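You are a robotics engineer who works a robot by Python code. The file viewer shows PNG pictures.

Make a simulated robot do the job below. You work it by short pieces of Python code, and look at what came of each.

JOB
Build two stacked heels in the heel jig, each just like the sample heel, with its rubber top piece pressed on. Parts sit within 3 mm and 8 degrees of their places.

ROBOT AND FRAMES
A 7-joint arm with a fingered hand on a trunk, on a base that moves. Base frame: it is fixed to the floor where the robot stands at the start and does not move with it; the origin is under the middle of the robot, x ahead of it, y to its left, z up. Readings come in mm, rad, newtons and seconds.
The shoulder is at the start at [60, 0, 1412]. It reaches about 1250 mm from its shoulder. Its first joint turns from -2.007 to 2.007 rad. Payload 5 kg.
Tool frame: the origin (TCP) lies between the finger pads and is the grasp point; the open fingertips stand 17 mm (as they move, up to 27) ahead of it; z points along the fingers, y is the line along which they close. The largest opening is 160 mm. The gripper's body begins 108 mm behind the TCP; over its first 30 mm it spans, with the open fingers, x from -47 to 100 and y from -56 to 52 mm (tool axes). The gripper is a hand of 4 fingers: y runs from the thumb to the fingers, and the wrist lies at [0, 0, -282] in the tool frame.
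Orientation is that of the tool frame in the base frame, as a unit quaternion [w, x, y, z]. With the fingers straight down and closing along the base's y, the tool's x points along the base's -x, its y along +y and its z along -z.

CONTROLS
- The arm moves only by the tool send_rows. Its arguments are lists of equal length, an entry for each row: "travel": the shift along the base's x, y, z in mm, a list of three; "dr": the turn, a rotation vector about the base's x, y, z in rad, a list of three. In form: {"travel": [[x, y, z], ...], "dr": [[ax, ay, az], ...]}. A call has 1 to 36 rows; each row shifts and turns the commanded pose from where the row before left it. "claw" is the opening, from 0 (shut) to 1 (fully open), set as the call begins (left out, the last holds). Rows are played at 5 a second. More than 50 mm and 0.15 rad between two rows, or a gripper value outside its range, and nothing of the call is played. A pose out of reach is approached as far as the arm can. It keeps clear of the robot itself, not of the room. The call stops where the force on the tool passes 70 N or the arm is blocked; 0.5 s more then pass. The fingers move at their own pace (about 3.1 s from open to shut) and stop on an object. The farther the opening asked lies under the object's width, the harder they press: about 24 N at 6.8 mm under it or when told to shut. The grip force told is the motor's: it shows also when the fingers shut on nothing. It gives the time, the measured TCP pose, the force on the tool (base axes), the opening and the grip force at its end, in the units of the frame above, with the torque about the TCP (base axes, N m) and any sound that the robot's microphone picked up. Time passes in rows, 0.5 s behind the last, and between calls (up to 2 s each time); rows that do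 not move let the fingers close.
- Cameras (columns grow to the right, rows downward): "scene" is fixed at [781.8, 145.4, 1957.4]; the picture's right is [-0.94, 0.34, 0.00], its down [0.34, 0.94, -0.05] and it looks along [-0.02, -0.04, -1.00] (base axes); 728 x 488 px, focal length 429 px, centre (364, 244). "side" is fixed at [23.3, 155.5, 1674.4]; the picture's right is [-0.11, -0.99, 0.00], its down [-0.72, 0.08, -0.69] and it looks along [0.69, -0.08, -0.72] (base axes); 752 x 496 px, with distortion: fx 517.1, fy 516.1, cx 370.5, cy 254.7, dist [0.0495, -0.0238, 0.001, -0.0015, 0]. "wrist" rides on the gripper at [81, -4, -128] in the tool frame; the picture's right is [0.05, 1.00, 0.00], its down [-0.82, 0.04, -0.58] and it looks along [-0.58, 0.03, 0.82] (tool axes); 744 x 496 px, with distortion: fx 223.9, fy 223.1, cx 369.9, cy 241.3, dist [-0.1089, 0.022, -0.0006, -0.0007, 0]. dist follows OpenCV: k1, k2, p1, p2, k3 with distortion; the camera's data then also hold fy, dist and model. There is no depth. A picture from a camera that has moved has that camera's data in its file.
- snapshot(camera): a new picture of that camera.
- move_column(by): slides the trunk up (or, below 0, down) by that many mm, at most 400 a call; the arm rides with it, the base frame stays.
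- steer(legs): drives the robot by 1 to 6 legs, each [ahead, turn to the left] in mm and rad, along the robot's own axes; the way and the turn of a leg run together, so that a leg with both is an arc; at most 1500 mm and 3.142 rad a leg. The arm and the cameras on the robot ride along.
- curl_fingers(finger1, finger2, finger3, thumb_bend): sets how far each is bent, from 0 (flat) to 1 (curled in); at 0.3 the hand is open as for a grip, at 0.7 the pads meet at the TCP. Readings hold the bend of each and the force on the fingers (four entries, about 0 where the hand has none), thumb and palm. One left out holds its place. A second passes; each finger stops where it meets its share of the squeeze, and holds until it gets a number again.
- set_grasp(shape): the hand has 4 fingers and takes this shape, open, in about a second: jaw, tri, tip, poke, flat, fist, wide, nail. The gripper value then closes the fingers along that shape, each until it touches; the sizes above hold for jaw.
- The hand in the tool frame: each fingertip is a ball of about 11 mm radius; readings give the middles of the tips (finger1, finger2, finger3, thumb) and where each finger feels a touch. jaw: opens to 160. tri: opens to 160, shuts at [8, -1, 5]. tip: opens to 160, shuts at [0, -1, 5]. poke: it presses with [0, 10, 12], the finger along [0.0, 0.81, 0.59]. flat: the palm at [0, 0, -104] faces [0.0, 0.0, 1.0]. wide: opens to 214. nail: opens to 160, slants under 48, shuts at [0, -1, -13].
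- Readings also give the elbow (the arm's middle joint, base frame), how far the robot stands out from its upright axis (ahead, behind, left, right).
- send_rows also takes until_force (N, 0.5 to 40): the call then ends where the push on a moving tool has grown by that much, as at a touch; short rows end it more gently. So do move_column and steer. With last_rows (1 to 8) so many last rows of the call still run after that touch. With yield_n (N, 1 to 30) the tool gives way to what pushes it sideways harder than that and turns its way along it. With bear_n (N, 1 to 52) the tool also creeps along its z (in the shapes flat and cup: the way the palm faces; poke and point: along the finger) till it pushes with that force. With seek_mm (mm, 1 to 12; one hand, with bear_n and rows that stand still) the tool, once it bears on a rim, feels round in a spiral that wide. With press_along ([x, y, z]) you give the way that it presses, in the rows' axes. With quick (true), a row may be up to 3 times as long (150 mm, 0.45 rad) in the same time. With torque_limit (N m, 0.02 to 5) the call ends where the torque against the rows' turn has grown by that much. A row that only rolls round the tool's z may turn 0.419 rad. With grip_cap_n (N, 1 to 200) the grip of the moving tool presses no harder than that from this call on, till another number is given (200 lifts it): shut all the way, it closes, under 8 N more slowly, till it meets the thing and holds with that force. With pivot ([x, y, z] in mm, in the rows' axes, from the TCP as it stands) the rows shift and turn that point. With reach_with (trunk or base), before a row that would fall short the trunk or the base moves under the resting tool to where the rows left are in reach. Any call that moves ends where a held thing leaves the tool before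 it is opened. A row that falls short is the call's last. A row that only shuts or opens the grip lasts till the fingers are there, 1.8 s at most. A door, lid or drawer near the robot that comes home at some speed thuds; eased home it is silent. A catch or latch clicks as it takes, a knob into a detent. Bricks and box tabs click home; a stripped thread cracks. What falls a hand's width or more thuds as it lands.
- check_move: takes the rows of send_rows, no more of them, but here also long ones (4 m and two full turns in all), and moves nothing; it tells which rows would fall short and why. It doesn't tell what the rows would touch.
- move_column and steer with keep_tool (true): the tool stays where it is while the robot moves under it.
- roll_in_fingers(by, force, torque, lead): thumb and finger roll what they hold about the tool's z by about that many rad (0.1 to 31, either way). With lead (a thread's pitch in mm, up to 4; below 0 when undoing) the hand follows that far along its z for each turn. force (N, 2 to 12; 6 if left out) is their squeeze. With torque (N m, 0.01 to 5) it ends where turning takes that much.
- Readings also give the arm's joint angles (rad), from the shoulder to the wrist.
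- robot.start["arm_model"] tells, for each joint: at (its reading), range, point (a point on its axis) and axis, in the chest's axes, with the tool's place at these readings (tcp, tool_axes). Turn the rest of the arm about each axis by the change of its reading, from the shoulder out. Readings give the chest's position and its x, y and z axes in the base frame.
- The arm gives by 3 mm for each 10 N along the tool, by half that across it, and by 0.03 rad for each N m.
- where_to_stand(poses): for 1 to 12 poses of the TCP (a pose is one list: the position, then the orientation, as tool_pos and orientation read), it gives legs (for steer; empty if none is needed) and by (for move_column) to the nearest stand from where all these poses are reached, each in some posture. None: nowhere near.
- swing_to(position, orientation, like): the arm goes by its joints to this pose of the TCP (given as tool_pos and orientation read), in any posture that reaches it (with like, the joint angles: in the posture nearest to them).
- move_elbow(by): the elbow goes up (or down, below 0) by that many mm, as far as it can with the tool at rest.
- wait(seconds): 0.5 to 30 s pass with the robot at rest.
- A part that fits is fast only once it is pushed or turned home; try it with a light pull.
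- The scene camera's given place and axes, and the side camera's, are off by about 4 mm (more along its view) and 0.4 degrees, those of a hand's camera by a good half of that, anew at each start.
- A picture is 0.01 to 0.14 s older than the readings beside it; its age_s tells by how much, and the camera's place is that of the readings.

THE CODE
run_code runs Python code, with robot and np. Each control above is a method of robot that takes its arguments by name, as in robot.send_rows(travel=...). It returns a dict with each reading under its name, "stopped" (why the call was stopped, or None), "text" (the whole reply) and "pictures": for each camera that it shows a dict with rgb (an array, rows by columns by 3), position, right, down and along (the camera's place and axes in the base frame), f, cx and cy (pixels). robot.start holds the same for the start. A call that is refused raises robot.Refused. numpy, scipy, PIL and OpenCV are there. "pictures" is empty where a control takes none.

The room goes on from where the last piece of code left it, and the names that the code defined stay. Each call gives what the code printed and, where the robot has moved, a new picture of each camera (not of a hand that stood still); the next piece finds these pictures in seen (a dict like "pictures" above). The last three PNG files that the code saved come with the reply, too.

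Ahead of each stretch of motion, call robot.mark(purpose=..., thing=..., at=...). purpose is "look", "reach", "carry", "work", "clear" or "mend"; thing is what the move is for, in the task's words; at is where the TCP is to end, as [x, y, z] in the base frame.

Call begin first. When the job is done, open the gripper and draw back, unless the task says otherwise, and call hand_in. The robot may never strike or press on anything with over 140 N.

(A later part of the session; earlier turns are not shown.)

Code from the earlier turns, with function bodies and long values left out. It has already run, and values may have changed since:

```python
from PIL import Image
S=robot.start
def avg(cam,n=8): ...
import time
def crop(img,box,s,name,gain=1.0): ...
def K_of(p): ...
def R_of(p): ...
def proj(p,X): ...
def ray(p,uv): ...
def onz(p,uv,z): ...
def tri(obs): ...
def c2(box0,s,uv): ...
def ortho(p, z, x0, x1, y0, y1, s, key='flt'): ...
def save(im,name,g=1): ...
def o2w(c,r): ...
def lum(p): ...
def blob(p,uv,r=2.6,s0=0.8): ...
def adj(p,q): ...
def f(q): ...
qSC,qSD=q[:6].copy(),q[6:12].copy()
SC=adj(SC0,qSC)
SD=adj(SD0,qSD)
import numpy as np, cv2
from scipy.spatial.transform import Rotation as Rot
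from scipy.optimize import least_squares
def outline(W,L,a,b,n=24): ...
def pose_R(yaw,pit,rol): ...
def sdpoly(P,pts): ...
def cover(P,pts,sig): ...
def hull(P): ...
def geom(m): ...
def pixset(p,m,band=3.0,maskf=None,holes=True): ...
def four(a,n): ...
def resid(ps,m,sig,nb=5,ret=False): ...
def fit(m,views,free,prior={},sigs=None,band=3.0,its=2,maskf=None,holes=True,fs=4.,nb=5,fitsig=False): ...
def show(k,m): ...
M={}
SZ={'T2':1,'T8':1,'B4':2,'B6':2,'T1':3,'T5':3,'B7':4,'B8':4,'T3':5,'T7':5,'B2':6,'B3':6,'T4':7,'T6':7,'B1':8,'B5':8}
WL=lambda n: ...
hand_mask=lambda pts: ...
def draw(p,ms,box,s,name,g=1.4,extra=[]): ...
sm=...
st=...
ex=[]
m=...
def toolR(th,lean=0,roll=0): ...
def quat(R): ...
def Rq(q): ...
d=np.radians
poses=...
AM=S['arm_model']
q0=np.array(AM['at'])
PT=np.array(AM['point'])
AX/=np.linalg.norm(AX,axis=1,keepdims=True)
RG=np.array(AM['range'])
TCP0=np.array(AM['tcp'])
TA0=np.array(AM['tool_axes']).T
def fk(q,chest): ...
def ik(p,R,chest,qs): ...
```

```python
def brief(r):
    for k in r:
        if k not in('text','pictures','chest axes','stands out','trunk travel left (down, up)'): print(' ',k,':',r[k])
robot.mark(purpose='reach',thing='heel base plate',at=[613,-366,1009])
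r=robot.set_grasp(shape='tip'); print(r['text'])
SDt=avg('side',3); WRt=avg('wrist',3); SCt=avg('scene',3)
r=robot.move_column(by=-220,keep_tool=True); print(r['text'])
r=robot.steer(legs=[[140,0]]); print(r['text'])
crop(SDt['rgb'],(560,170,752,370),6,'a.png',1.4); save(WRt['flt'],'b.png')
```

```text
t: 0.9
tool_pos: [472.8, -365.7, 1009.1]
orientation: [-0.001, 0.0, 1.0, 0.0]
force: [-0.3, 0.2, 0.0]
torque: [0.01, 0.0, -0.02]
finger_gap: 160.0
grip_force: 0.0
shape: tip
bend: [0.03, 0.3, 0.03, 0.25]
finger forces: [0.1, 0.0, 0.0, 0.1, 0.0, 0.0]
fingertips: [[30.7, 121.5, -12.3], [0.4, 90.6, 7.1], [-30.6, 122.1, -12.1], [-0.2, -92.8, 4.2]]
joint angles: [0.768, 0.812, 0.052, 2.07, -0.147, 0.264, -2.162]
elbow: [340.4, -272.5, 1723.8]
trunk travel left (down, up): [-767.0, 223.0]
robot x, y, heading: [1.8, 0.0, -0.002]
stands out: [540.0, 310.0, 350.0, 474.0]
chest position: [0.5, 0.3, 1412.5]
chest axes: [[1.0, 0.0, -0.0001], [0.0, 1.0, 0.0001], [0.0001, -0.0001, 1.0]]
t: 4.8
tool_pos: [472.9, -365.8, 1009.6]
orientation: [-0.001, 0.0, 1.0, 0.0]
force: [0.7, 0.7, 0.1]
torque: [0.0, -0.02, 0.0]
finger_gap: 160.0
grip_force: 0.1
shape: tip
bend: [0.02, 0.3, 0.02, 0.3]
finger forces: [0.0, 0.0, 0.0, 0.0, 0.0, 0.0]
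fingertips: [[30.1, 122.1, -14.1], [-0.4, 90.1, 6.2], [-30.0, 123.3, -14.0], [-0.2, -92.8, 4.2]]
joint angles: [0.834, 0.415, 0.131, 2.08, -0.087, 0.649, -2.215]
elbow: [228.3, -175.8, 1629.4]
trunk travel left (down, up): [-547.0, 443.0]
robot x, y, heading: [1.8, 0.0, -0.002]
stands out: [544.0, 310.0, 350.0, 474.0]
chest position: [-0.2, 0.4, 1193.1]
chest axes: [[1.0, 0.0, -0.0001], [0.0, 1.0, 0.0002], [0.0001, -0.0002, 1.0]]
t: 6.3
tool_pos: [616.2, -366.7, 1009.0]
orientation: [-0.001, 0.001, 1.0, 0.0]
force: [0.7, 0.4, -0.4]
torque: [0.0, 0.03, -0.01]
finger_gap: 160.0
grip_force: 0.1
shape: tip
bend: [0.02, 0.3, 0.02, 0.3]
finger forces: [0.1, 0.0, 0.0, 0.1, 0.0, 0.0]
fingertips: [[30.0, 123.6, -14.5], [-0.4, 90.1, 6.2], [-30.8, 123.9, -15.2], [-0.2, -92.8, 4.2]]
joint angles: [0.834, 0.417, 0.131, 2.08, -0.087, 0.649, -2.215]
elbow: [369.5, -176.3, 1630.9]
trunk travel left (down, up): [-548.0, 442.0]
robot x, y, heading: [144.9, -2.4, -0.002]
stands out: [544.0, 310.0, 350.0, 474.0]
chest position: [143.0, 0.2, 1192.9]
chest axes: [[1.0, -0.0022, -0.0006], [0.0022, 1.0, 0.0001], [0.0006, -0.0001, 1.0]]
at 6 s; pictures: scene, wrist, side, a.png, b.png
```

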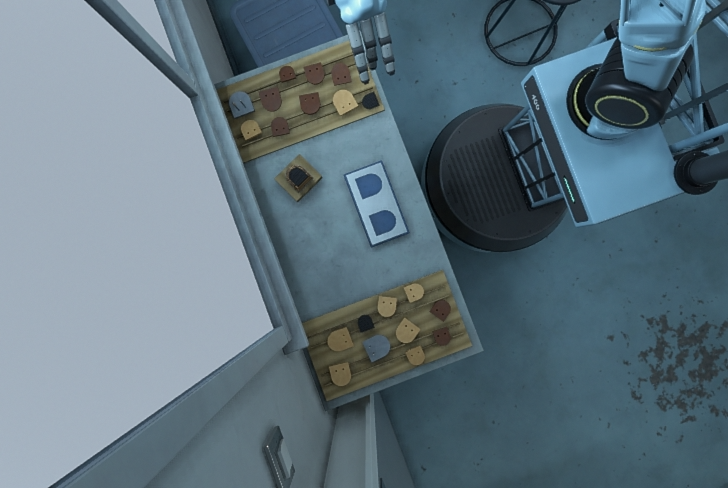

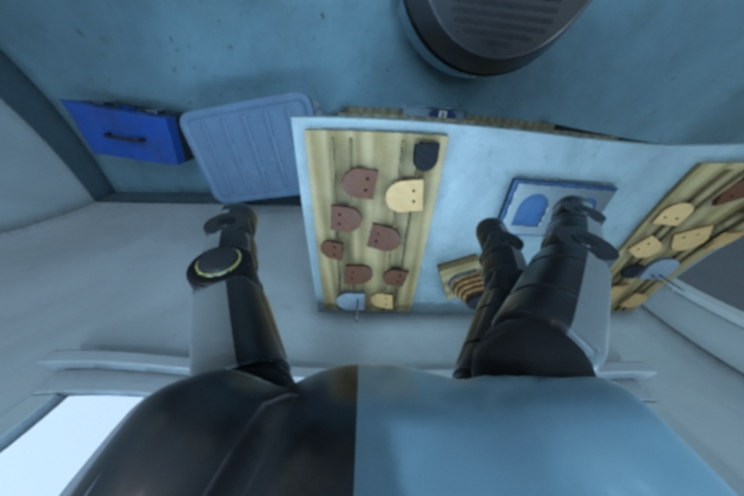

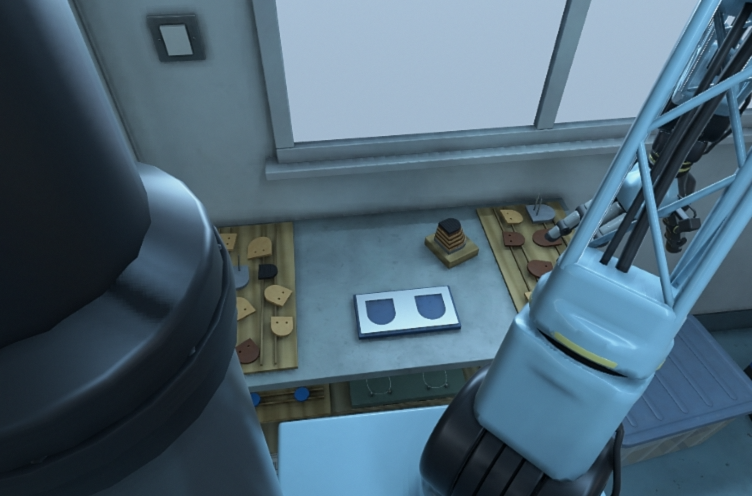

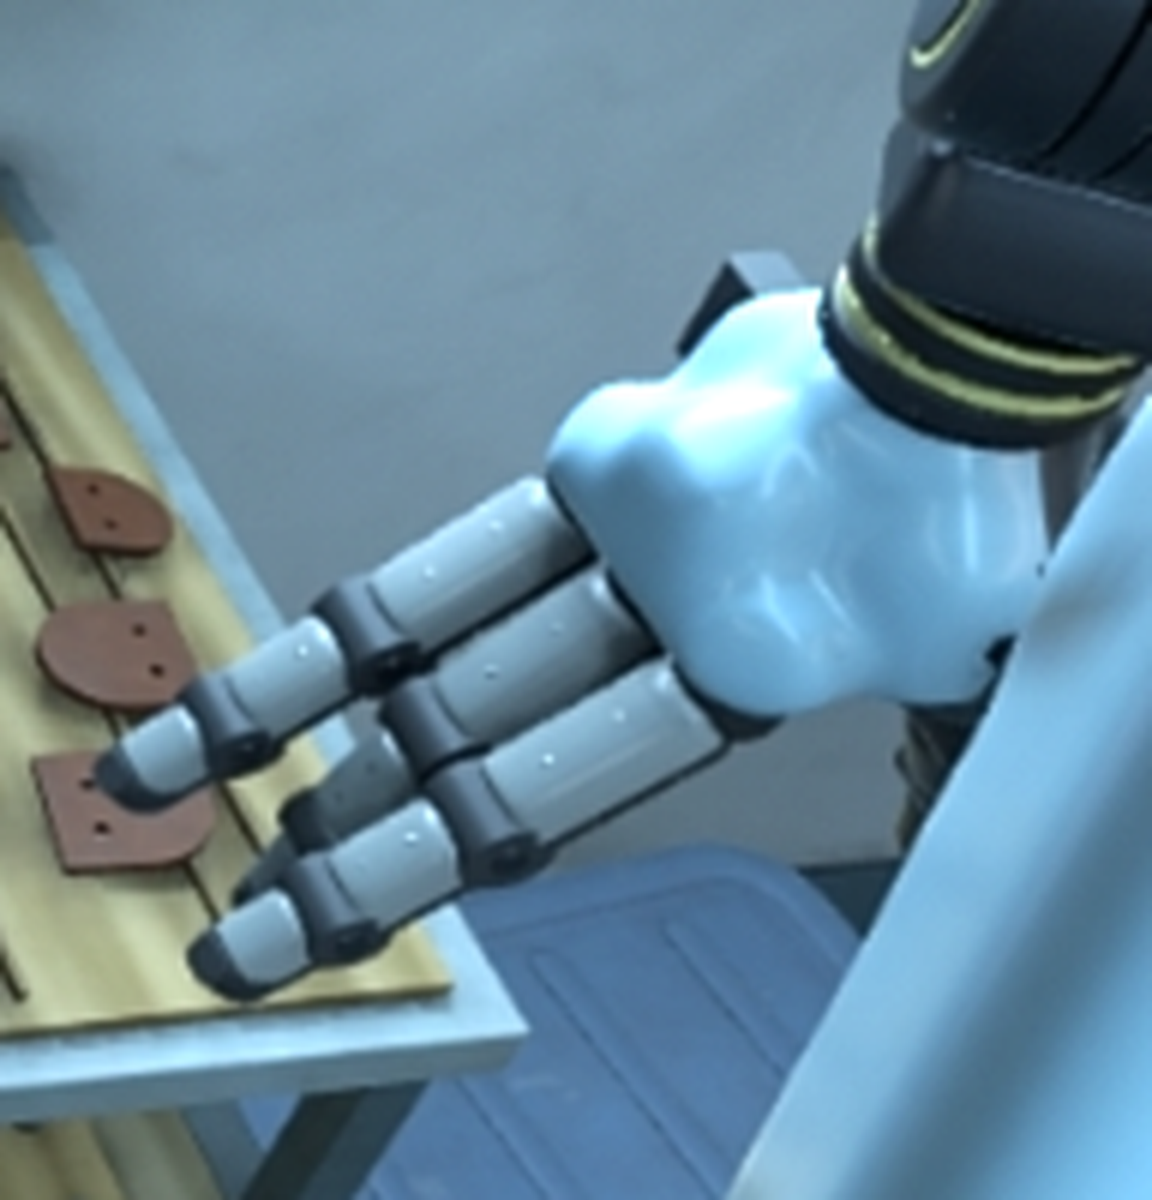

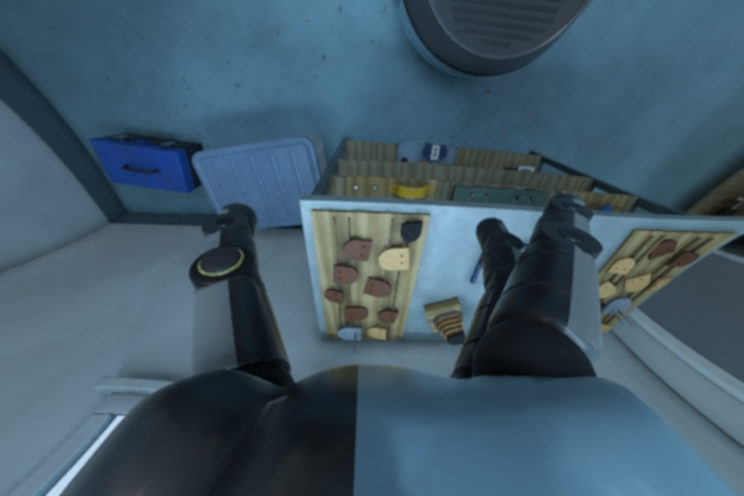

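```python
last=r
WR1=avg('wrist',5)
print({k:v for k,v in WR1.items() if k not in('rgb','flt')})
print(proj(SD,[[473+50,-366,1009+170],[473+50,-366-50,1009+140]]))
def gridimg(p,z,x0,x1,y0,y1,s,g=1.5,ms=None,extra=[]):
    im=np.clip(ortho(p,z,x0,x1,y0,y1,s)*g,0,255).astype(np.uint8)
    for y in range(int(np.ceil(y0/10))*10,y1,10):
        c=int((y1-y)*s); cv2.line(im,(c,0),(c,12 if y%50 else 25),(255,0,0),1)
        if y%50==0: cv2.putText(im,str(y),(c-15,38),0,.45,(255,0,0),1)
    for x in range(int(np.ceil(x0/10))*10,x1,10):
        c=int((x1-x)*s); cv2.line(im,(0,c),(12 if x%50 else 25,c),(255,0,0),1)
        if x%50==0: cv2.putText(im,str(x),(28,c+5),0,.45,(255,0,0),1)
    for e in extra:
        e=np.array(e); cv2.polylines(im,[(np.c_[(y1-e[:,1])*s-.5,(x1-e[:,0])*s-.5]*16).astype(np.int32)],False,(255,0,0),1,cv2.LINE_AA,4)
    return im
Image.fromarray(np.concatenate([gridimg(p,775.3,570,1020,230,480,3) for p in (SC,SD)],1)).save('a.png')
Image.fromarray(np.concatenate([gridimg(p,775.3,570,1020,-480,-230,3) for p in (SC,SD)],1)).save('b.png')
```

```text
{'position': array([ 536.4, -370.9, 1137.7]), 'right': array([-0.05,  1.  ,  0.  ]), 'down': array([0.82, 0.04, 0.58]), 'along': array([ 0.57,  0.03, -0.82]), 'f': 223.9, 'cx': 369.9, 'cy': 241.3, 'fy': 223.1, 'dist': array([-0.11,  0.02, -0.  , -0.  ,  0.  ]), 'model': 'radial', 'age_s': 0.113}
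[[695.07 210.03]
 [718.63 222.81]]
at 6 s; pictures: a.png, b.png
```

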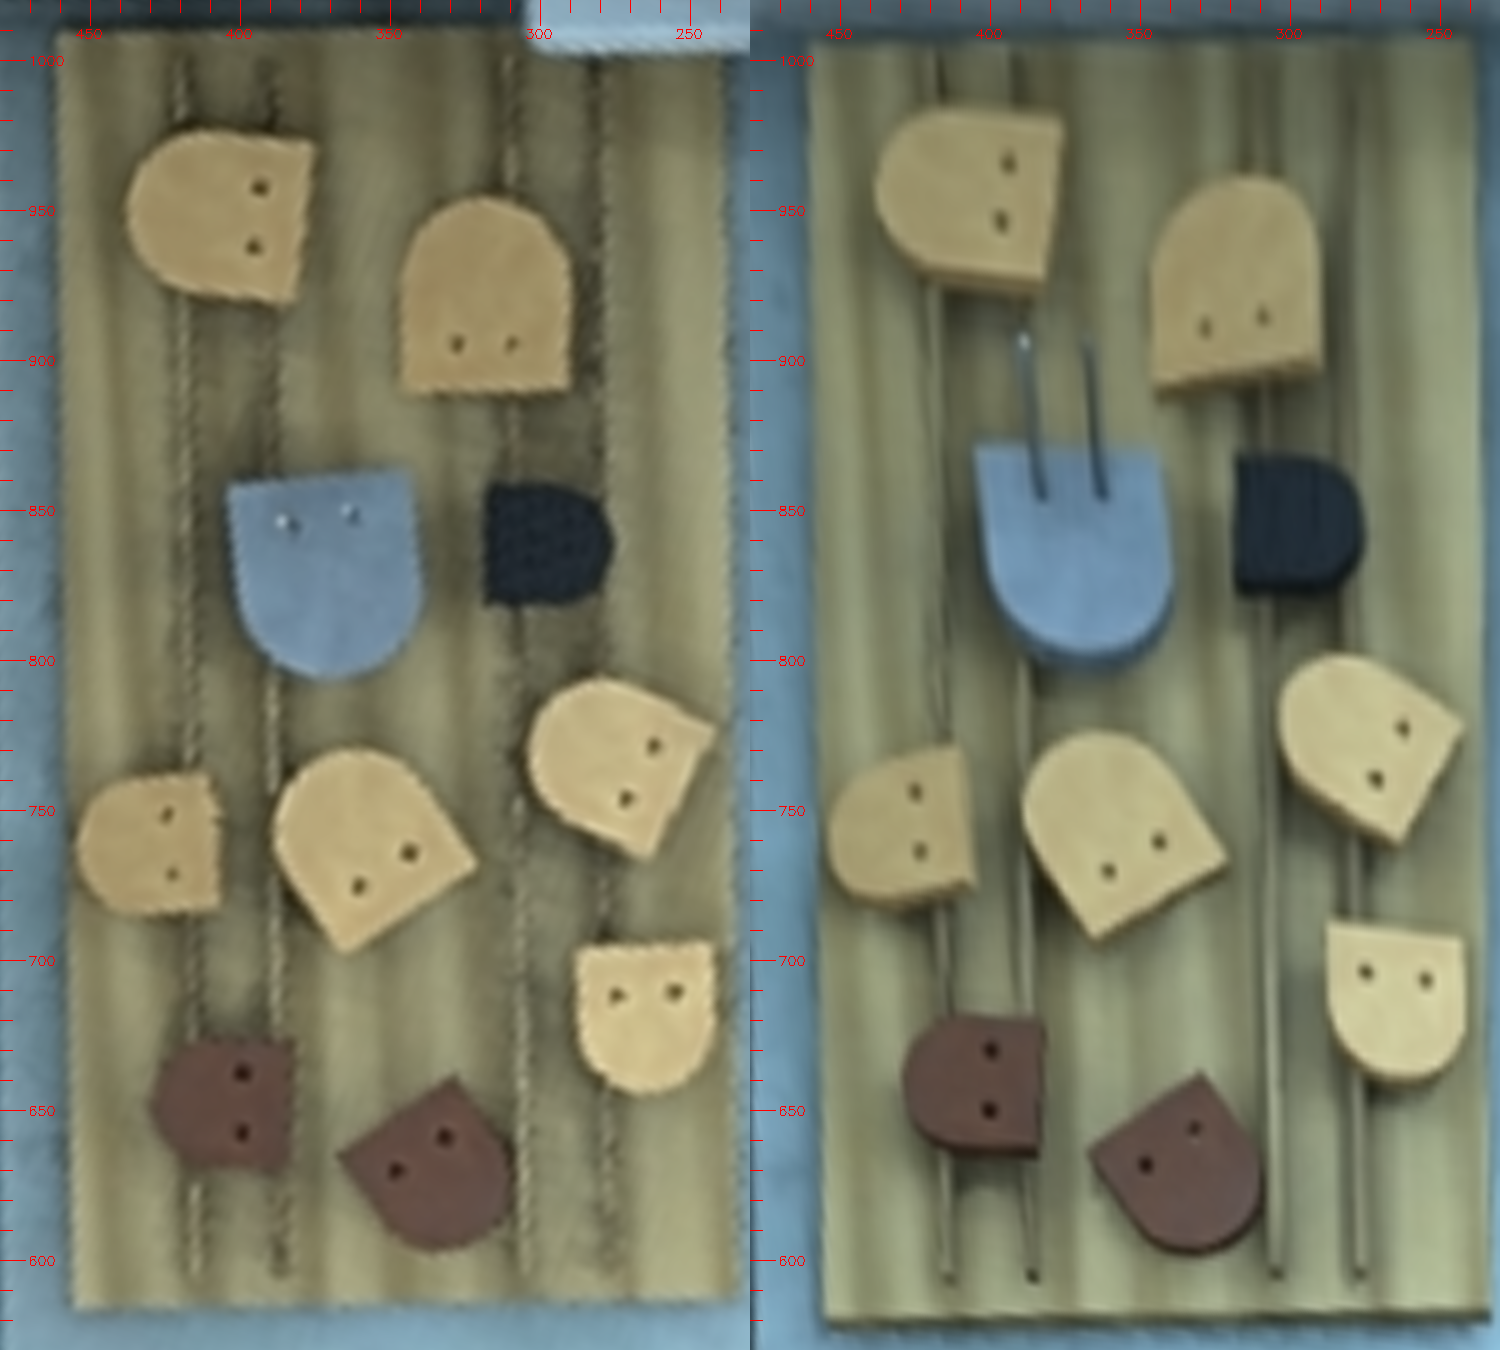

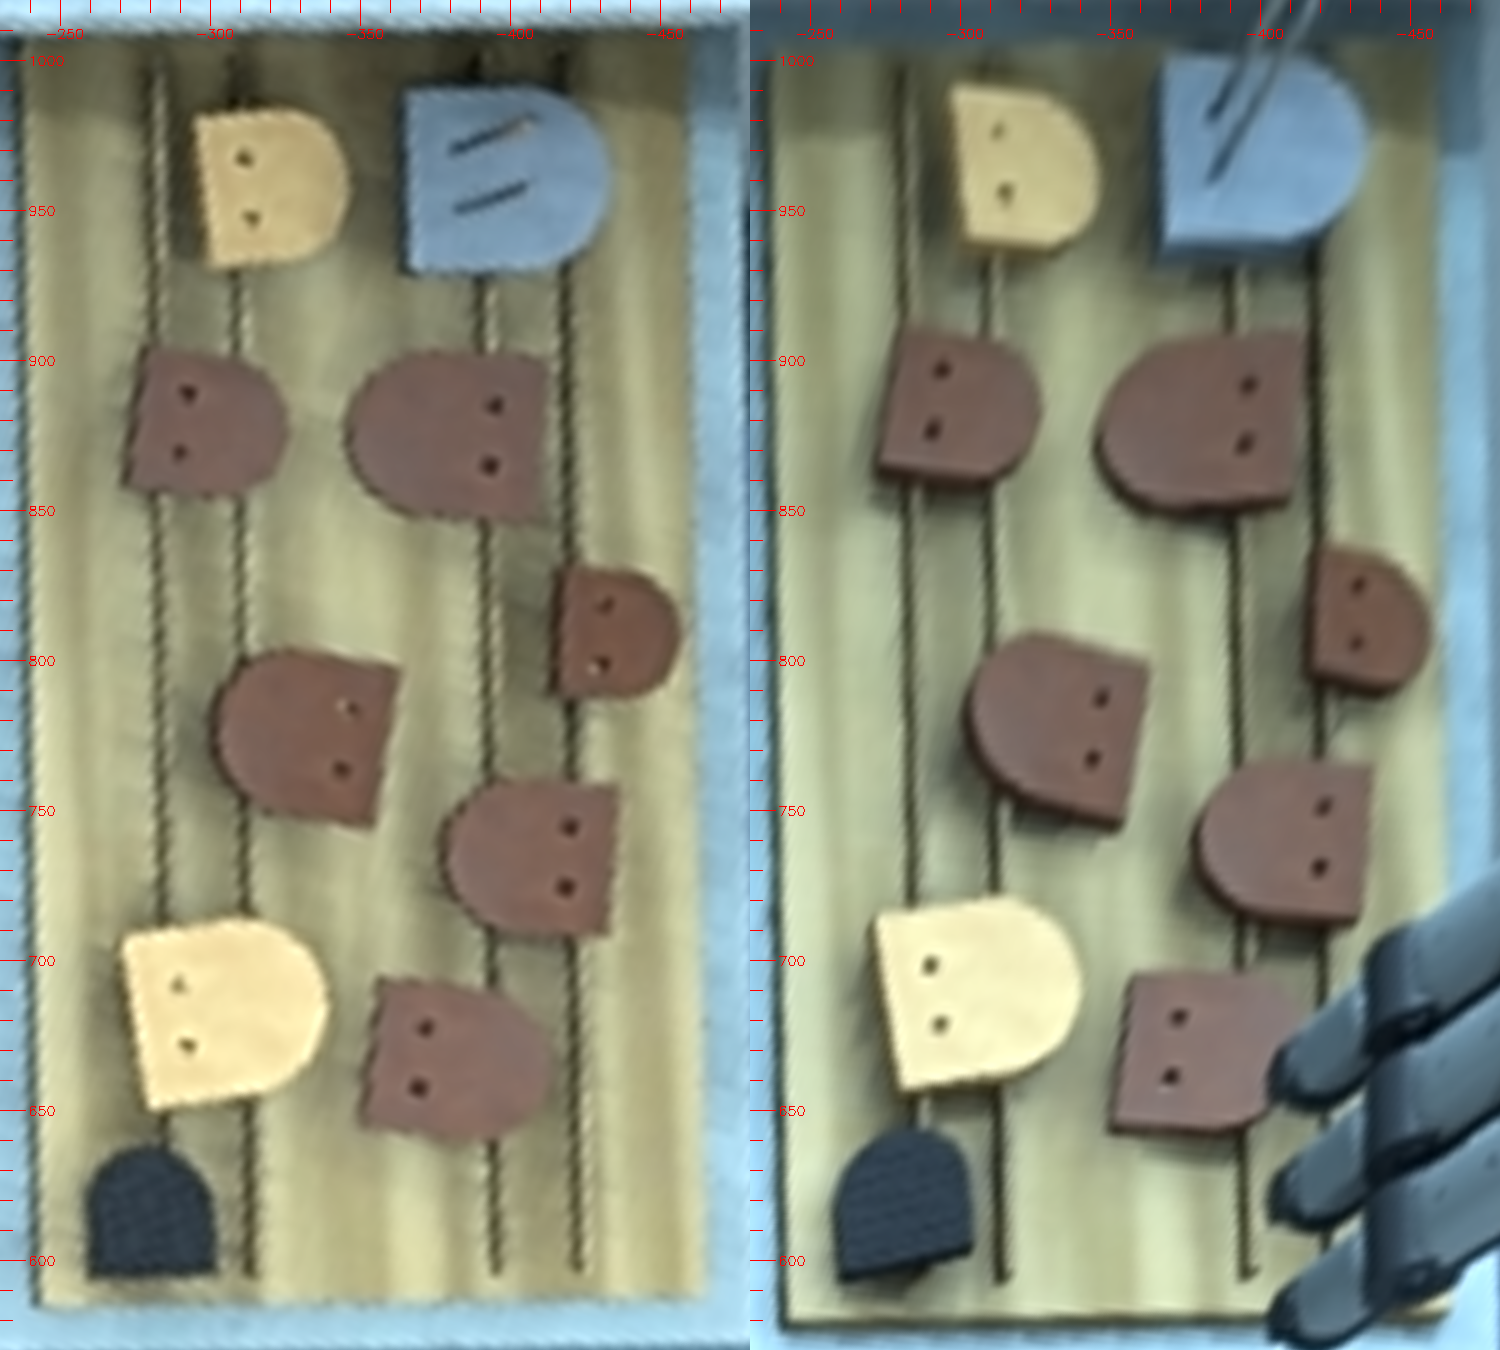

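```python
from scipy.spatial.transform import Slerp
from scipy.optimize import minimize
ZB=772.3
RAILS=[414.3,386,305,277,-285,-313.5,-394.5,-422.5]
def mR(m): return m['R'] if 'R' in m else pose_R(m['yaw'],m['pit'],m['rol'])
def mo(m): return np.array([m['x'],m['y'],m['z']])
def closest(m,P):
    P=np.atleast_2d(P); R=mR(m); l=(P-mo(m))@R; r=m['W']/2; c=m['L']-m['a']-r
    q=l.copy(); q[:,2]=np.clip(l[:,2],-m['t'],0)
    k=l[:,0]<=c
    q[k,0]=np.maximum(l[k,0],-m['a']); q[k,1]=np.clip(l[k,1],-r,r)
    e=l[~k,:2]-[c,0]; n=np.linalg.norm(e,axis=1,keepdims=True); q[~k,:2]=[c,0]+e*np.minimum(1,r/n)
    return mo(m)+q@R.T
def dist(m,P): return np.linalg.norm(np.atleast_2d(P)-closest(m,P),axis=1)
def com(m):
    r=m['W']/2; c=m['L']-m['a']-r; A1=(c+m['a'])*2*r; A2=np.pi*r*r/2
    return mo(m)+mR(m)@np.array([(A1*(c-m['a'])/2+A2*(c+4*r/3/np.pi))/(A1+A2),0,-m['t']/2])
def envd(P,others):
    P=np.atleast_2d(P); out={'board':(P[:,2]-ZB).min()}
    out['rail']=min(np.hypot(P[:,1]-(y+.0113*(P[:,0]-600)),P[:,2]-ZB-3).min()-3 for y in RAILS)
    for k in others:
        if np.linalg.norm(mo(M[k])-P[0])<160: out[k]=dist(M[k],P).min()
    return out
def contact(m,c,n):
    lo,hi=0,70
    for i in range(14):
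        s=(lo+hi)/2
        if dist(m,c+s*n)[0]<11: lo=s
        else: hi=s
    b=c+s*n; return b,closest(m,b)[0]
def evalg(k,g,others,marg=3.5):
    # g: u,v,w of the pinch middle in the part, direction in its plane, tilt out of its plane
    m=M[k]; R=mR(m); c=mo(m)+R@np.array(g[:3]); n=R@np.array([np.cos(g[3])*np.cos(g[4]),np.sin(g[3])*np.cos(g[4]),np.sin(g[4])])
    b1,p1=contact(m,c,n); b2,p2=contact(m,c,-n); ln=(p1-p2)/max(np.linalg.norm(p1-p2),1e-6)
    a1=np.degrees(np.arccos(np.clip((b1-p1)@ln/11,-1,1))); a2=np.degrees(np.arccos(np.clip(-(b2-p2)@ln/11,-1,1)))
    cl=envd(np.array([b1,b2,b1+n*marg,b2-n*marg]),others); cl={a:v-11 for a,v in cl.items()}
    e=com(m)-p1; off=np.linalg.norm((e-ln*(e@ln))[:2])
    w=[((b-mo(m))@R)[2] for b in (b1,b2)]
    return dict(b1=b1,b2=b2,n=n,c=(b1+b2)/2,ang=(a1,a2),cl=cl,off=off,w=w,gap=np.linalg.norm(b1-b2)-22,g=np.array(g))
def plang(k,g0,others,wmin=0.,clr=1.,keep=.05,marg=3.5):
    g0=np.array(g0,float); sc=np.array([3,3,1,.1,.05])
    def cost(x):
        e=evalg(k,g0+x*sc,others,marg)
        return (max(e['ang'])/15)**2+.3*(min(e['ang'])/15)**2+sum(4*max(0,(clr if a in('board','rail') else clr)-v)**2 for a,v in e['cl'].items())+(e['off']/9)**2+sum(max(0,wmin-w)**2*.5 for w in e['w'])+(e['g'][4]/.1)**2+keep*(x[3]**2+x[0]**2+x[1]**2)
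    s=minimize(cost,np.zeros(5),method='Nelder-Mead',options=dict(initial_simplex=np.r_[np.zeros((1,5)),np.eye(5)],maxfev=350,xatol=.02,fatol=.003))
    e=evalg(k,g0+s.x*sc,others,marg); e['cost']=s.fun; return e
def showg(k,e):
    g=e['g']; w=min(e['cl'],key=e['cl'].get)
    print(k,f"cost {e['cost']:.1f} uvw",g[:3].round(1),'dir',np.degrees(g[3:]).round(0),'ang',np.round(e['ang']),'w',np.round(e['w'],1),f"off {e['off']:.0f} gap {e['gap']:.1f} az {np.degrees(np.arctan2(e['n'][1],e['n'][0])):.0f}",{a:round(float(v),1) for a,v in e['cl'].items() if v<4})
for k in ('BaseL','BaseR'): M[k].update(W=60.2,L=67,t=9)
for k in ('RubL','RubR'): M[k].update(W=40.7,L=42.6,t=8)
order=['BaseL','BaseR']+sorted(SZ,key=SZ.get)+['RubL','RubR']
t0=time.time()
for i,k in enumerate(order):
    oth=order[i+1:]; wm=3.5 if k[:4]=='Base' else 0
    showg(k+' W',plang(k,[5,0,3,np.pi/2,0],oth,wm)); showg(k+' L',plang(k,[10,0,3,0,0],oth,wm))
print(time.time()-t0)
```

```text
BaseL W cost 9.2 uvw [-0.5 -3.6  4.2] dir [104.   1.] ang [33. 25.] w [5.2 3.2] off 15 gap 60.8 az -70 {'board': 0.9, 'RubL': 0.9}
BaseL L cost 1.8 uvw [10.3  0.4  3.1] dir [3. 0.] ang [17. 17.] w [3.1 3.1] off 1 gap 66.1 az -171 {'T5': 1.0}
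BaseR W cost 2.0 uvw [11.5  0.1  3.1] dir [90.  0.] ang [16. 16.] w [3.1 3.1] off 3 gap 59.3 az 1 {'rail': 1.1, 'B4': 2.8}
BaseR L cost 1.7 uvw [10.  -0.1  3. ] dir [0. 0.] ang [16. 16.] w [3. 3.] off 0 gap 66.2 az -88 {'T7': 3.0}
T2 W cost 10.6 uvw [10.5 -2.8  4.6] dir [89.  5.] ang [45.  8.] w [7.8 1.6] off 3 gap 55.2 az 90 {'board': 0.7, 'rail': 2.9}
T2 L cost 0.7 uvw [8.4 3.1 1.7] dir [ 0. -0.] ang [10. 10.] w [1.6 1.9] off 3 gap 63.9 az 1 {'board': 1.0, 'rail': 1.0}
T8 W cost 1.0 uvw [11.1  0.5  1.3] dir [84. -0.] ang [10. 11.] w [1.2 1.3] off 2 gap 58.6 az 3 {'board': 1.3, 'rail': 1.8, 'RubR': 1.1}
T8 L cost 0.4 uvw [10.3  1.9  1.1] dir [5. 0.] ang [7. 7.] w [1.2 1. ] off 1 gap 64.1 az -76 {'board': 1.0, 'B8': 1.0}
B4 W cost 1.8 uvw [12.  -5.1  2.7] dir [93.  0.] ang [15. 15.] w [2.7 2.6] off 0 gap 55.6 az -180 {'board': 0.9, 'rail': 1.0}
B4 L cost 10.7 uvw [ 8.  -4.7  5.2] dir [-25.   3.] ang [42. 32.] w [7.1 3.5] off 3 gap 58.2 az 62 {'board': 0.7, 'rail': 1.0}
B6 W cost 2.4 uvw [15.3  5.6  2.4] dir [98. -1.] ang [14. 16.] w [2.1 2.9] off 3 gap 56.0 az 177 {'board': 0.9, 'rail': 2.7}
B6 L cost 12.4 uvw [12.7  2.7  5.5] dir [-7. -4.] ang [11. 50.] w [2.  8.3] off 3 gap 58.5 az 73 {'board': 0.7, 'rail': 1.0, 'B7': 3.7}
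T1 W cost 0.6 uvw [10.4  1.   0. ] dir [96. -0.] ang [8. 8.] w [-0.1  0.1] off 0 gap 54.3 az 179 {'board': 1.0, 'rail': 1.1}
T1 L cost 0.0 uvw [10.4  1.1  0.3] dir [ 0. -0.] ang [2. 2.] w [-0.   0.5] off 1 gap 58.9 az 84 {'board': 1.1}
T5 W cost 7.2 uvw [11.6 -6.   5.9] dir [92. -1.] ang [30. 35.] w [5.5 6.2] off 0 gap 50.5 az 126 {'board': 0.8, 'rail': 1.0}
T5 L cost 3.9 uvw [11.8  2.2  3.9] dir [-8. -1.] ang [17. 27.] w [3.  4.6] off 3 gap 58.2 az 26 {'board': 0.8, 'rail': 1.0}
B7 W cost 0.5 uvw [ 7.1 -0.3  1. ] dir [93.  1.] ang [9. 6.] w [1.4 0.7] off 3 gap 51.7 az 179 {'board': 0.9, 'rail': 1.1, 'B8': 1.0, 'B5': 1.9}
B7 L cost 0.2 uvw [9.8 0.8 0.7] dir [ 2. -1.] ang [2. 6.] w [0.3 1.1] off 1 gap 56.2 az 88 {'board': 0.9}
B8 W cost 1.8 uvw [9.3 0.4 3. ] dir [93. -0.] ang [15. 18.] w [2.7 3.3] off 1 gap 51.0 az -5 {'board': 0.9, 'rail': 1.0}
B8 L cost 11.9 uvw [10.1  0.6  5.5] dir [-3. -5.] ang [11. 49.] w [2.1 8.2] off 1 gap 52.7 az -101 {'board': 0.6, 'rail': 1.0}
T3 W cost 1.2 uvw [13.2  0.4  1.3] dir [98. -1.] ang [10. 10.] w [0.7 2. ] off 3 gap 49.6 az 162 {'board': 1.0, 'rail': 2.1}
T3 L cost 7.2 uvw [9.8 4.7 4.5] dir [-6. -3.] ang [15. 37.] w [2.4 6.5] off 4 gap 51.7 az 58 {'board': 0.7}
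T7 W cost 2.7 uvw [2.4 0.6 3. ] dir [98. -0.] ang [19. 20.] w [3. 3.] off 5 gap 49.4 az 15 {'board': 0.9, 'rail': 0.9}
T7 L cost 11.7 uvw [5.5 8.4 4.3] dir [34.  4.] ang [39. 38.] w [6.5 1.8] off 4 gap 50.3 az -48 {'board': 0.8, 'rail': 2.3}
B2 W cost 12.0 uvw [-4.5 -5.2  6.3] dir [102.   1.] ang [40. 36.] w [6.7 5.9] off 12 gap 44.7 az -42 {'board': 0.8, 'rail': 0.9}
B2 L cost 7.9 uvw [13.7 -4.   6. ] dir [-5. -1.] ang [31. 36.] w [5.6 6.5] off 3 gap 46.9 az -149 {'board': 0.7, 'rail': 0.9}
B3 W cost 0.7 uvw [ 8.6 -2.2  0.7] dir [97. -0.] ang [10.  9.] w [0.5 0.9] off 1 gap 47.7 az -2 {'board': 1.3, 'rail': 1.1}
B3 L cost 0.1 uvw [10.6  0.5  0.4] dir [-0. -0.] ang [1. 3.] w [0.2 0.6] off 0 gap 50.9 az -99 {'board': 1.0}
T4 W cost 0.8 uvw [ 6.3 -2.7  1.8] dir [86. -0.] ang [10. 11.] w [1.7 1.9] off 1 gap 44.9 az -178 {'board': 1.0, 'rail': 1.1}
T4 L cost 6.7 uvw [7.  3.  4.1] dir [15.  3.] ang [34. 20.] w [6.1 2. ] off 1 gap 46.5 az 111 {'board': 0.7, 'rail': 1.6}
T6 W cost 13.1 uvw [ 2.8 -3.3  4.5] dir [91.  7.] ang [49.  6.] w [8.4 1. ] off 3 gap 41.6 az -88 {'board': 0.6, 'rail': 2.7}
T6 L cost 0.7 uvw [11.3 -1.8  1.8] dir [-3.  1.] ang [11.  8.] w [2.1 1.4] off 0 gap 47.9 az 179 {'board': 1.0, 'rail': 1.1}
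B1 W cost 0.1 uvw [4.1 1.6 0.4] dir [91.  0.] ang [2. 2.] w [0.5 0.3] off 1 gap 42.9 az 178 {'board': 1.5, 'rail': 1.2}
B1 L cost 0.0 uvw [10.3  0.5  0.1] dir [ 1. -0.] ang [0. 0.] w [0.  0.2] off 0 gap 45.6 az 88 {'board': 1.2}
B5 W cost 1.2 uvw [4.2 0.7 2.4] dir [94.  0.] ang [14. 13.] w [2.5 2.2] off 0 gap 42.5 az 0 {'board': 0.9, 'rail': 1.0}
B5 L cost 12.8 uvw [ 4.7 -9.   3.9] dir [-35.   6.] ang [39. 39.] w [ 6.7 -0.1] off 3 gap 43.2 az -128 {'board': 0.7, 'rail': 1.0}
RubL W cost 0.0 uvw [4.9 0.9 0.1] dir [90. -0.] ang [0. 0.] w [-0.   0.3] off 2 gap 40.7 az -1 {'board': 2.5, 'rail': 1.2}
RubL L cost 0.0 uvw [11.9  0.1  0.1] dir [1. 0.] ang [0. 1.] w [0.2 0. ] off 0 gap 42.6 az -90 {'board': 2.4}
RubR W cost 9.8 uvw [13.8 -1.8  3.2] dir [61.  6.] ang [34. 33.] w [ 5.9 -0.3] off 5 gap 38.8 az 65 {'board': 0.8, 'rail': 2.6}
RubR L cost 1.9 uvw [10.9  3.5  2. ] dir [-4. -1.] ang [12. 17.] w [1.3 3. ] off 5 gap 42.2 az 1 {'board': 0.9, 'rail': 1.0}
15.953773498535156
at 6 s; pictures: none, as the robot has not moved
```

```python
LOG=[]; VIEWS=[]
def cur(): return np.array(last['tool_pos'],float),Rq(last['orientation'])
def mkpath(wps,start=None,v=42.,w=.135,blend=.5,ease=2.0):
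    p0,R0=start or cur(); P=[p0]+[np.array(a,float) for a,b in wps]; Rs=[R0]+[b for a,b in wps]
    dp=[];dR=[]
    for i in range(len(wps)):
        rv=Rot.from_matrix(Rs[i+1]@Rs[i].T).as_rotvec(); T=max(np.linalg.norm(P[i+1]-P[i])/v,np.linalg.norm(rv)/w,1e-3); n=max(1,int(np.ceil(T*20)))
        for j in range(1,n+1): dp.append(P[i]+(P[i+1]-P[i])*j/n); dR.append(Rot.from_rotvec(rv*j/n).as_matrix()@Rs[i])
    dp=np.array([p0]+dp); Q=Rot.from_matrix([R0]+dR).as_quat()
    for i in range(1,len(Q)):
        if Q[i]@Q[i-1]<0: Q[i]*=-1
    X=np.c_[dp,Q]; k=int(blend*20)
    if len(wps)>1 and k>0 and len(X)>2*k+2:
        Xp=np.r_[2*X[0]-X[k:0:-1],X,2*X[-1]-X[-2:-k-2:-1]]
        X=np.stack([np.convolve(Xp[:,i],np.ones(2*k+1)/(2*k+1),'valid') for i in range(7)],1)
    T=(len(X)-1)/20; e=min(ease,T); N=int(np.ceil(T+e)); tt=np.linspace(0,T+e,N+1)
    s=np.where(tt<e,tt**2/(2*e),np.where(tt>T,T-(T+e-tt)**2/(2*e),tt-e/2))*20
    Y=np.stack([np.interp(s,np.arange(len(X)),X[:,i]) for i in range(7)],1)
    Rr=Rot.from_quat(Y[:,3:])
    return Y[:,:3],Rr
def rows(Y,Rr): return np.diff(Y,axis=0).round(3).tolist(),(Rr[1:]*Rr[:-1].inv()).as_rotvec().round(5).tolist()
def rec(r,tag=''):
    global last
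    last=r; LOG.append((tag,{k:v for k,v in r.items() if k!='pictures'}))
    ft=np.array(r['fingertips'])
    print(f"[{tag}] t={r['t']} stop={r['stopped']} pos={r['tool_pos']} F={r['force']} gap={r['finger_gap']} grip={r['grip_force']} f2={ft[1]} th={ft[3]} ff={r['finger forces']} q={np.round(r['joint angles'],2)}",{k:v for k,v in r.items() if k not in KN})
    return r
KN=set(last.keys())
def send(tr,dr=None,tag='',**kw):
    if dr is None: dr=[[0,0,0]]*len(tr)
    tr=[[float(a) for a in t] for t in tr]; dr=[[float(a) for a in t] for t in dr]
    return rec(robot.send_rows(travel=tr,dr=dr,**kw),tag)
def go(wps,tag='',v=42.,w=.135,blend=.5,ease=2.,check=True,start=None,**kw):
    Y,Rr=mkpath(wps,start,v,w,blend,ease); tr,dr=rows(Y,Rr)
    if check and len(tr)<=36:
        c=robot.check_move(travel=tr,dr=dr)
        if 'short' in c['text'] and 'no row' not in c['text'].lower(): print('CHECK',c['text']); 
    while tr:
        r=send(tr[:36],dr[:36],tag,**kw); tr=tr[36:]; dr=dr[36:]
        if r['stopped']: break
    p,R=cur(); print('   err',(p-wps[-1][0]).round(1),np.degrees(Rot.from_matrix(R@wps[-1][1].T).as_rotvec()).round(2))
    return r
def look(tag,n=3):
    p=avg('wrist',n); p['tp'],p['tR']=cur(); p['tag']=tag; p['tips']=np.array(last['fingertips']); VIEWS.append(p); return p
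WR1['tp'],WR1['tR']=cur(); WR1['tag']='start2'; VIEWS.append(WR1)
Y,Rr=mkpath([([690,0,905],toolR(d(150)))]); tr,dr=rows(Y,Rr); print(len(tr)); print(robot.check_move(travel=tr,dr=dr))
robot.mark(purpose='reach',thing='heel base plate',at=[834,369,803])
go([([690,0,905],toolR(d(150)))],'over jig',claw=.47,check=False)
V=look('overjig',4); print(last['text'])
```

```text
12
{'stopped': None, 'text': 'every row is in reach\nfingertips at the last pose, as now bent (base frame): [[726.0, 122.0, 920.0], [735.0, 78.0, 899.0], [778.0, 92.0, 920.0], [643.0, -81.0, 901.0]]', 'every row is in reach': '', 'fingertips at the last pose, as now bent (base frame)': [[726.0, 122.0, 920.0], [735.0, 78.0, 899.0], [778.0, 92.0, 920.0], [643.0, -81.0, 901.0]], 'pictures': {}}
[over jig] t=9.2 stop=None pos=[690.0, 1.3, 903.9] F=[0.6, -0.2, -0.1] gap=75.5 grip=0.1 f2=[ 0.1 47.6  5.9] th=[ -0.6 -51.    3.8] ff=[0.0, 0.0, 0.1, 0.1, 0.0, 0.0] q=[-0.02  0.52 -0.01  2.26  0.01  0.35 -1.05] {"joints allow a turn about the tool's z of": [5.236, -2.967]}
   err [ 0.   1.3 -1.1] [-0.06 -0.22  0.09]
t: 9.2
tool_pos: [690.0, 1.3, 903.9]
orientation: [0.002, 0.258, 0.966, 0.0]
force: [0.6, -0.2, -0.1]
torque: [-0.02, -0.04, 0.01]
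finger_gap: 75.5
grip_force: 0.1
shape: tip
bend: [0.01, 0.51, 0.01, 0.51]
finger forces: [0.0, 0.0, 0.1, 0.1, 0.0, 0.0]
fingertips: [[29.3, 124.4, -14.1], [0.1, 47.6, 5.9], [-30.4, 124.0, -14.0], [-0.6, -51.0, 3.8]]
joint angles: [-0.021, 0.524, -0.014, 2.264, 0.01, 0.353, -1.054]
elbow: [486.9, 3.9, 1604.6]
joints allow a turn about the tool's z of: [5.236, -2.967]
trunk travel left (down, up): [-548.0, 442.0]
robot x, y, heading: [144.5, -2.4, -0.002]
stands out: [652.0, 310.0, 350.0, 350.0]
chest position: [142.7, 0.9, 1192.1]
chest axes: [[1.0, -0.0022, -0.0002], [0.0022, 1.0, 0.0001], [0.0002, -0.0001, 1.0]]
at 9 s; pictures: scene, wrist, side
```

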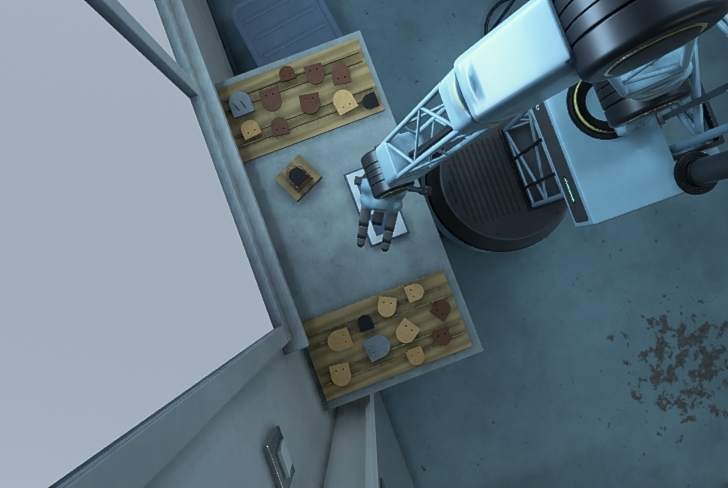

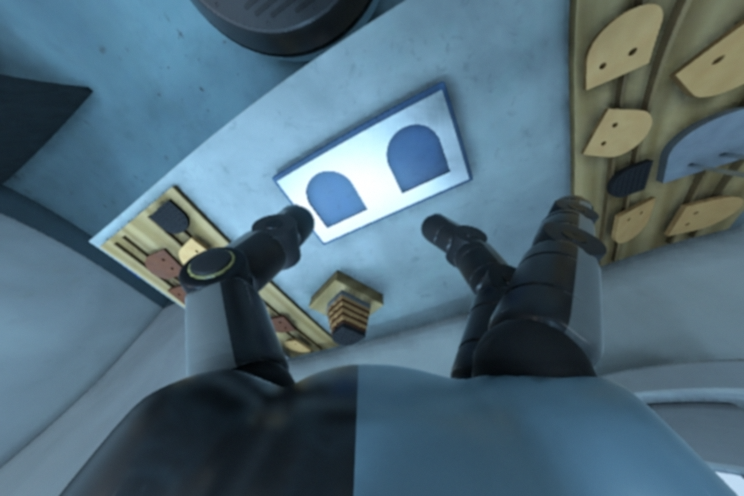

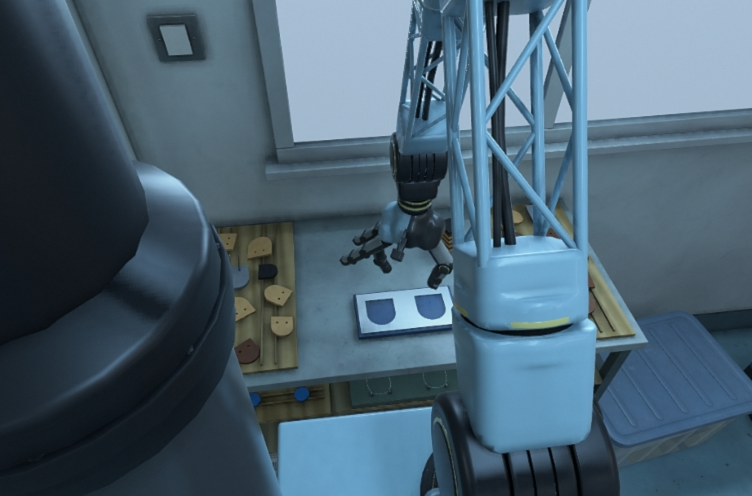

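```python
A=avg('scene',2);B=avg('side',2)
p,R=cur()
def axes_lines(p,R):
    L=[]
    for z in (-108,-170,-212,-282):
        L.append(p+np.array([[-50,-57,z],[50,-57,z],[50,57,z],[-50,57,z],[-50,-57,z]])@R.T)
    return L
a=draw(adj(A,qSC),[],(330,120,460,270),7,None,extra=axes_lines(p,R)[:2]); b=draw(adj(B,qSD),[],(330,120,470,300),6,None,extra=axes_lines(p,R))
Image.fromarray(a).save('a.png');Image.fromarray(b).save('b.png')
draw(V,[M[k] for k in ('PL','PR','T6','T3','RubL','T2','BaseL','T5','T1')],(200,0,744,300),3,'c.png',1);
```

```text
at 9 s; pictures: a.png, b.png, c.png
```

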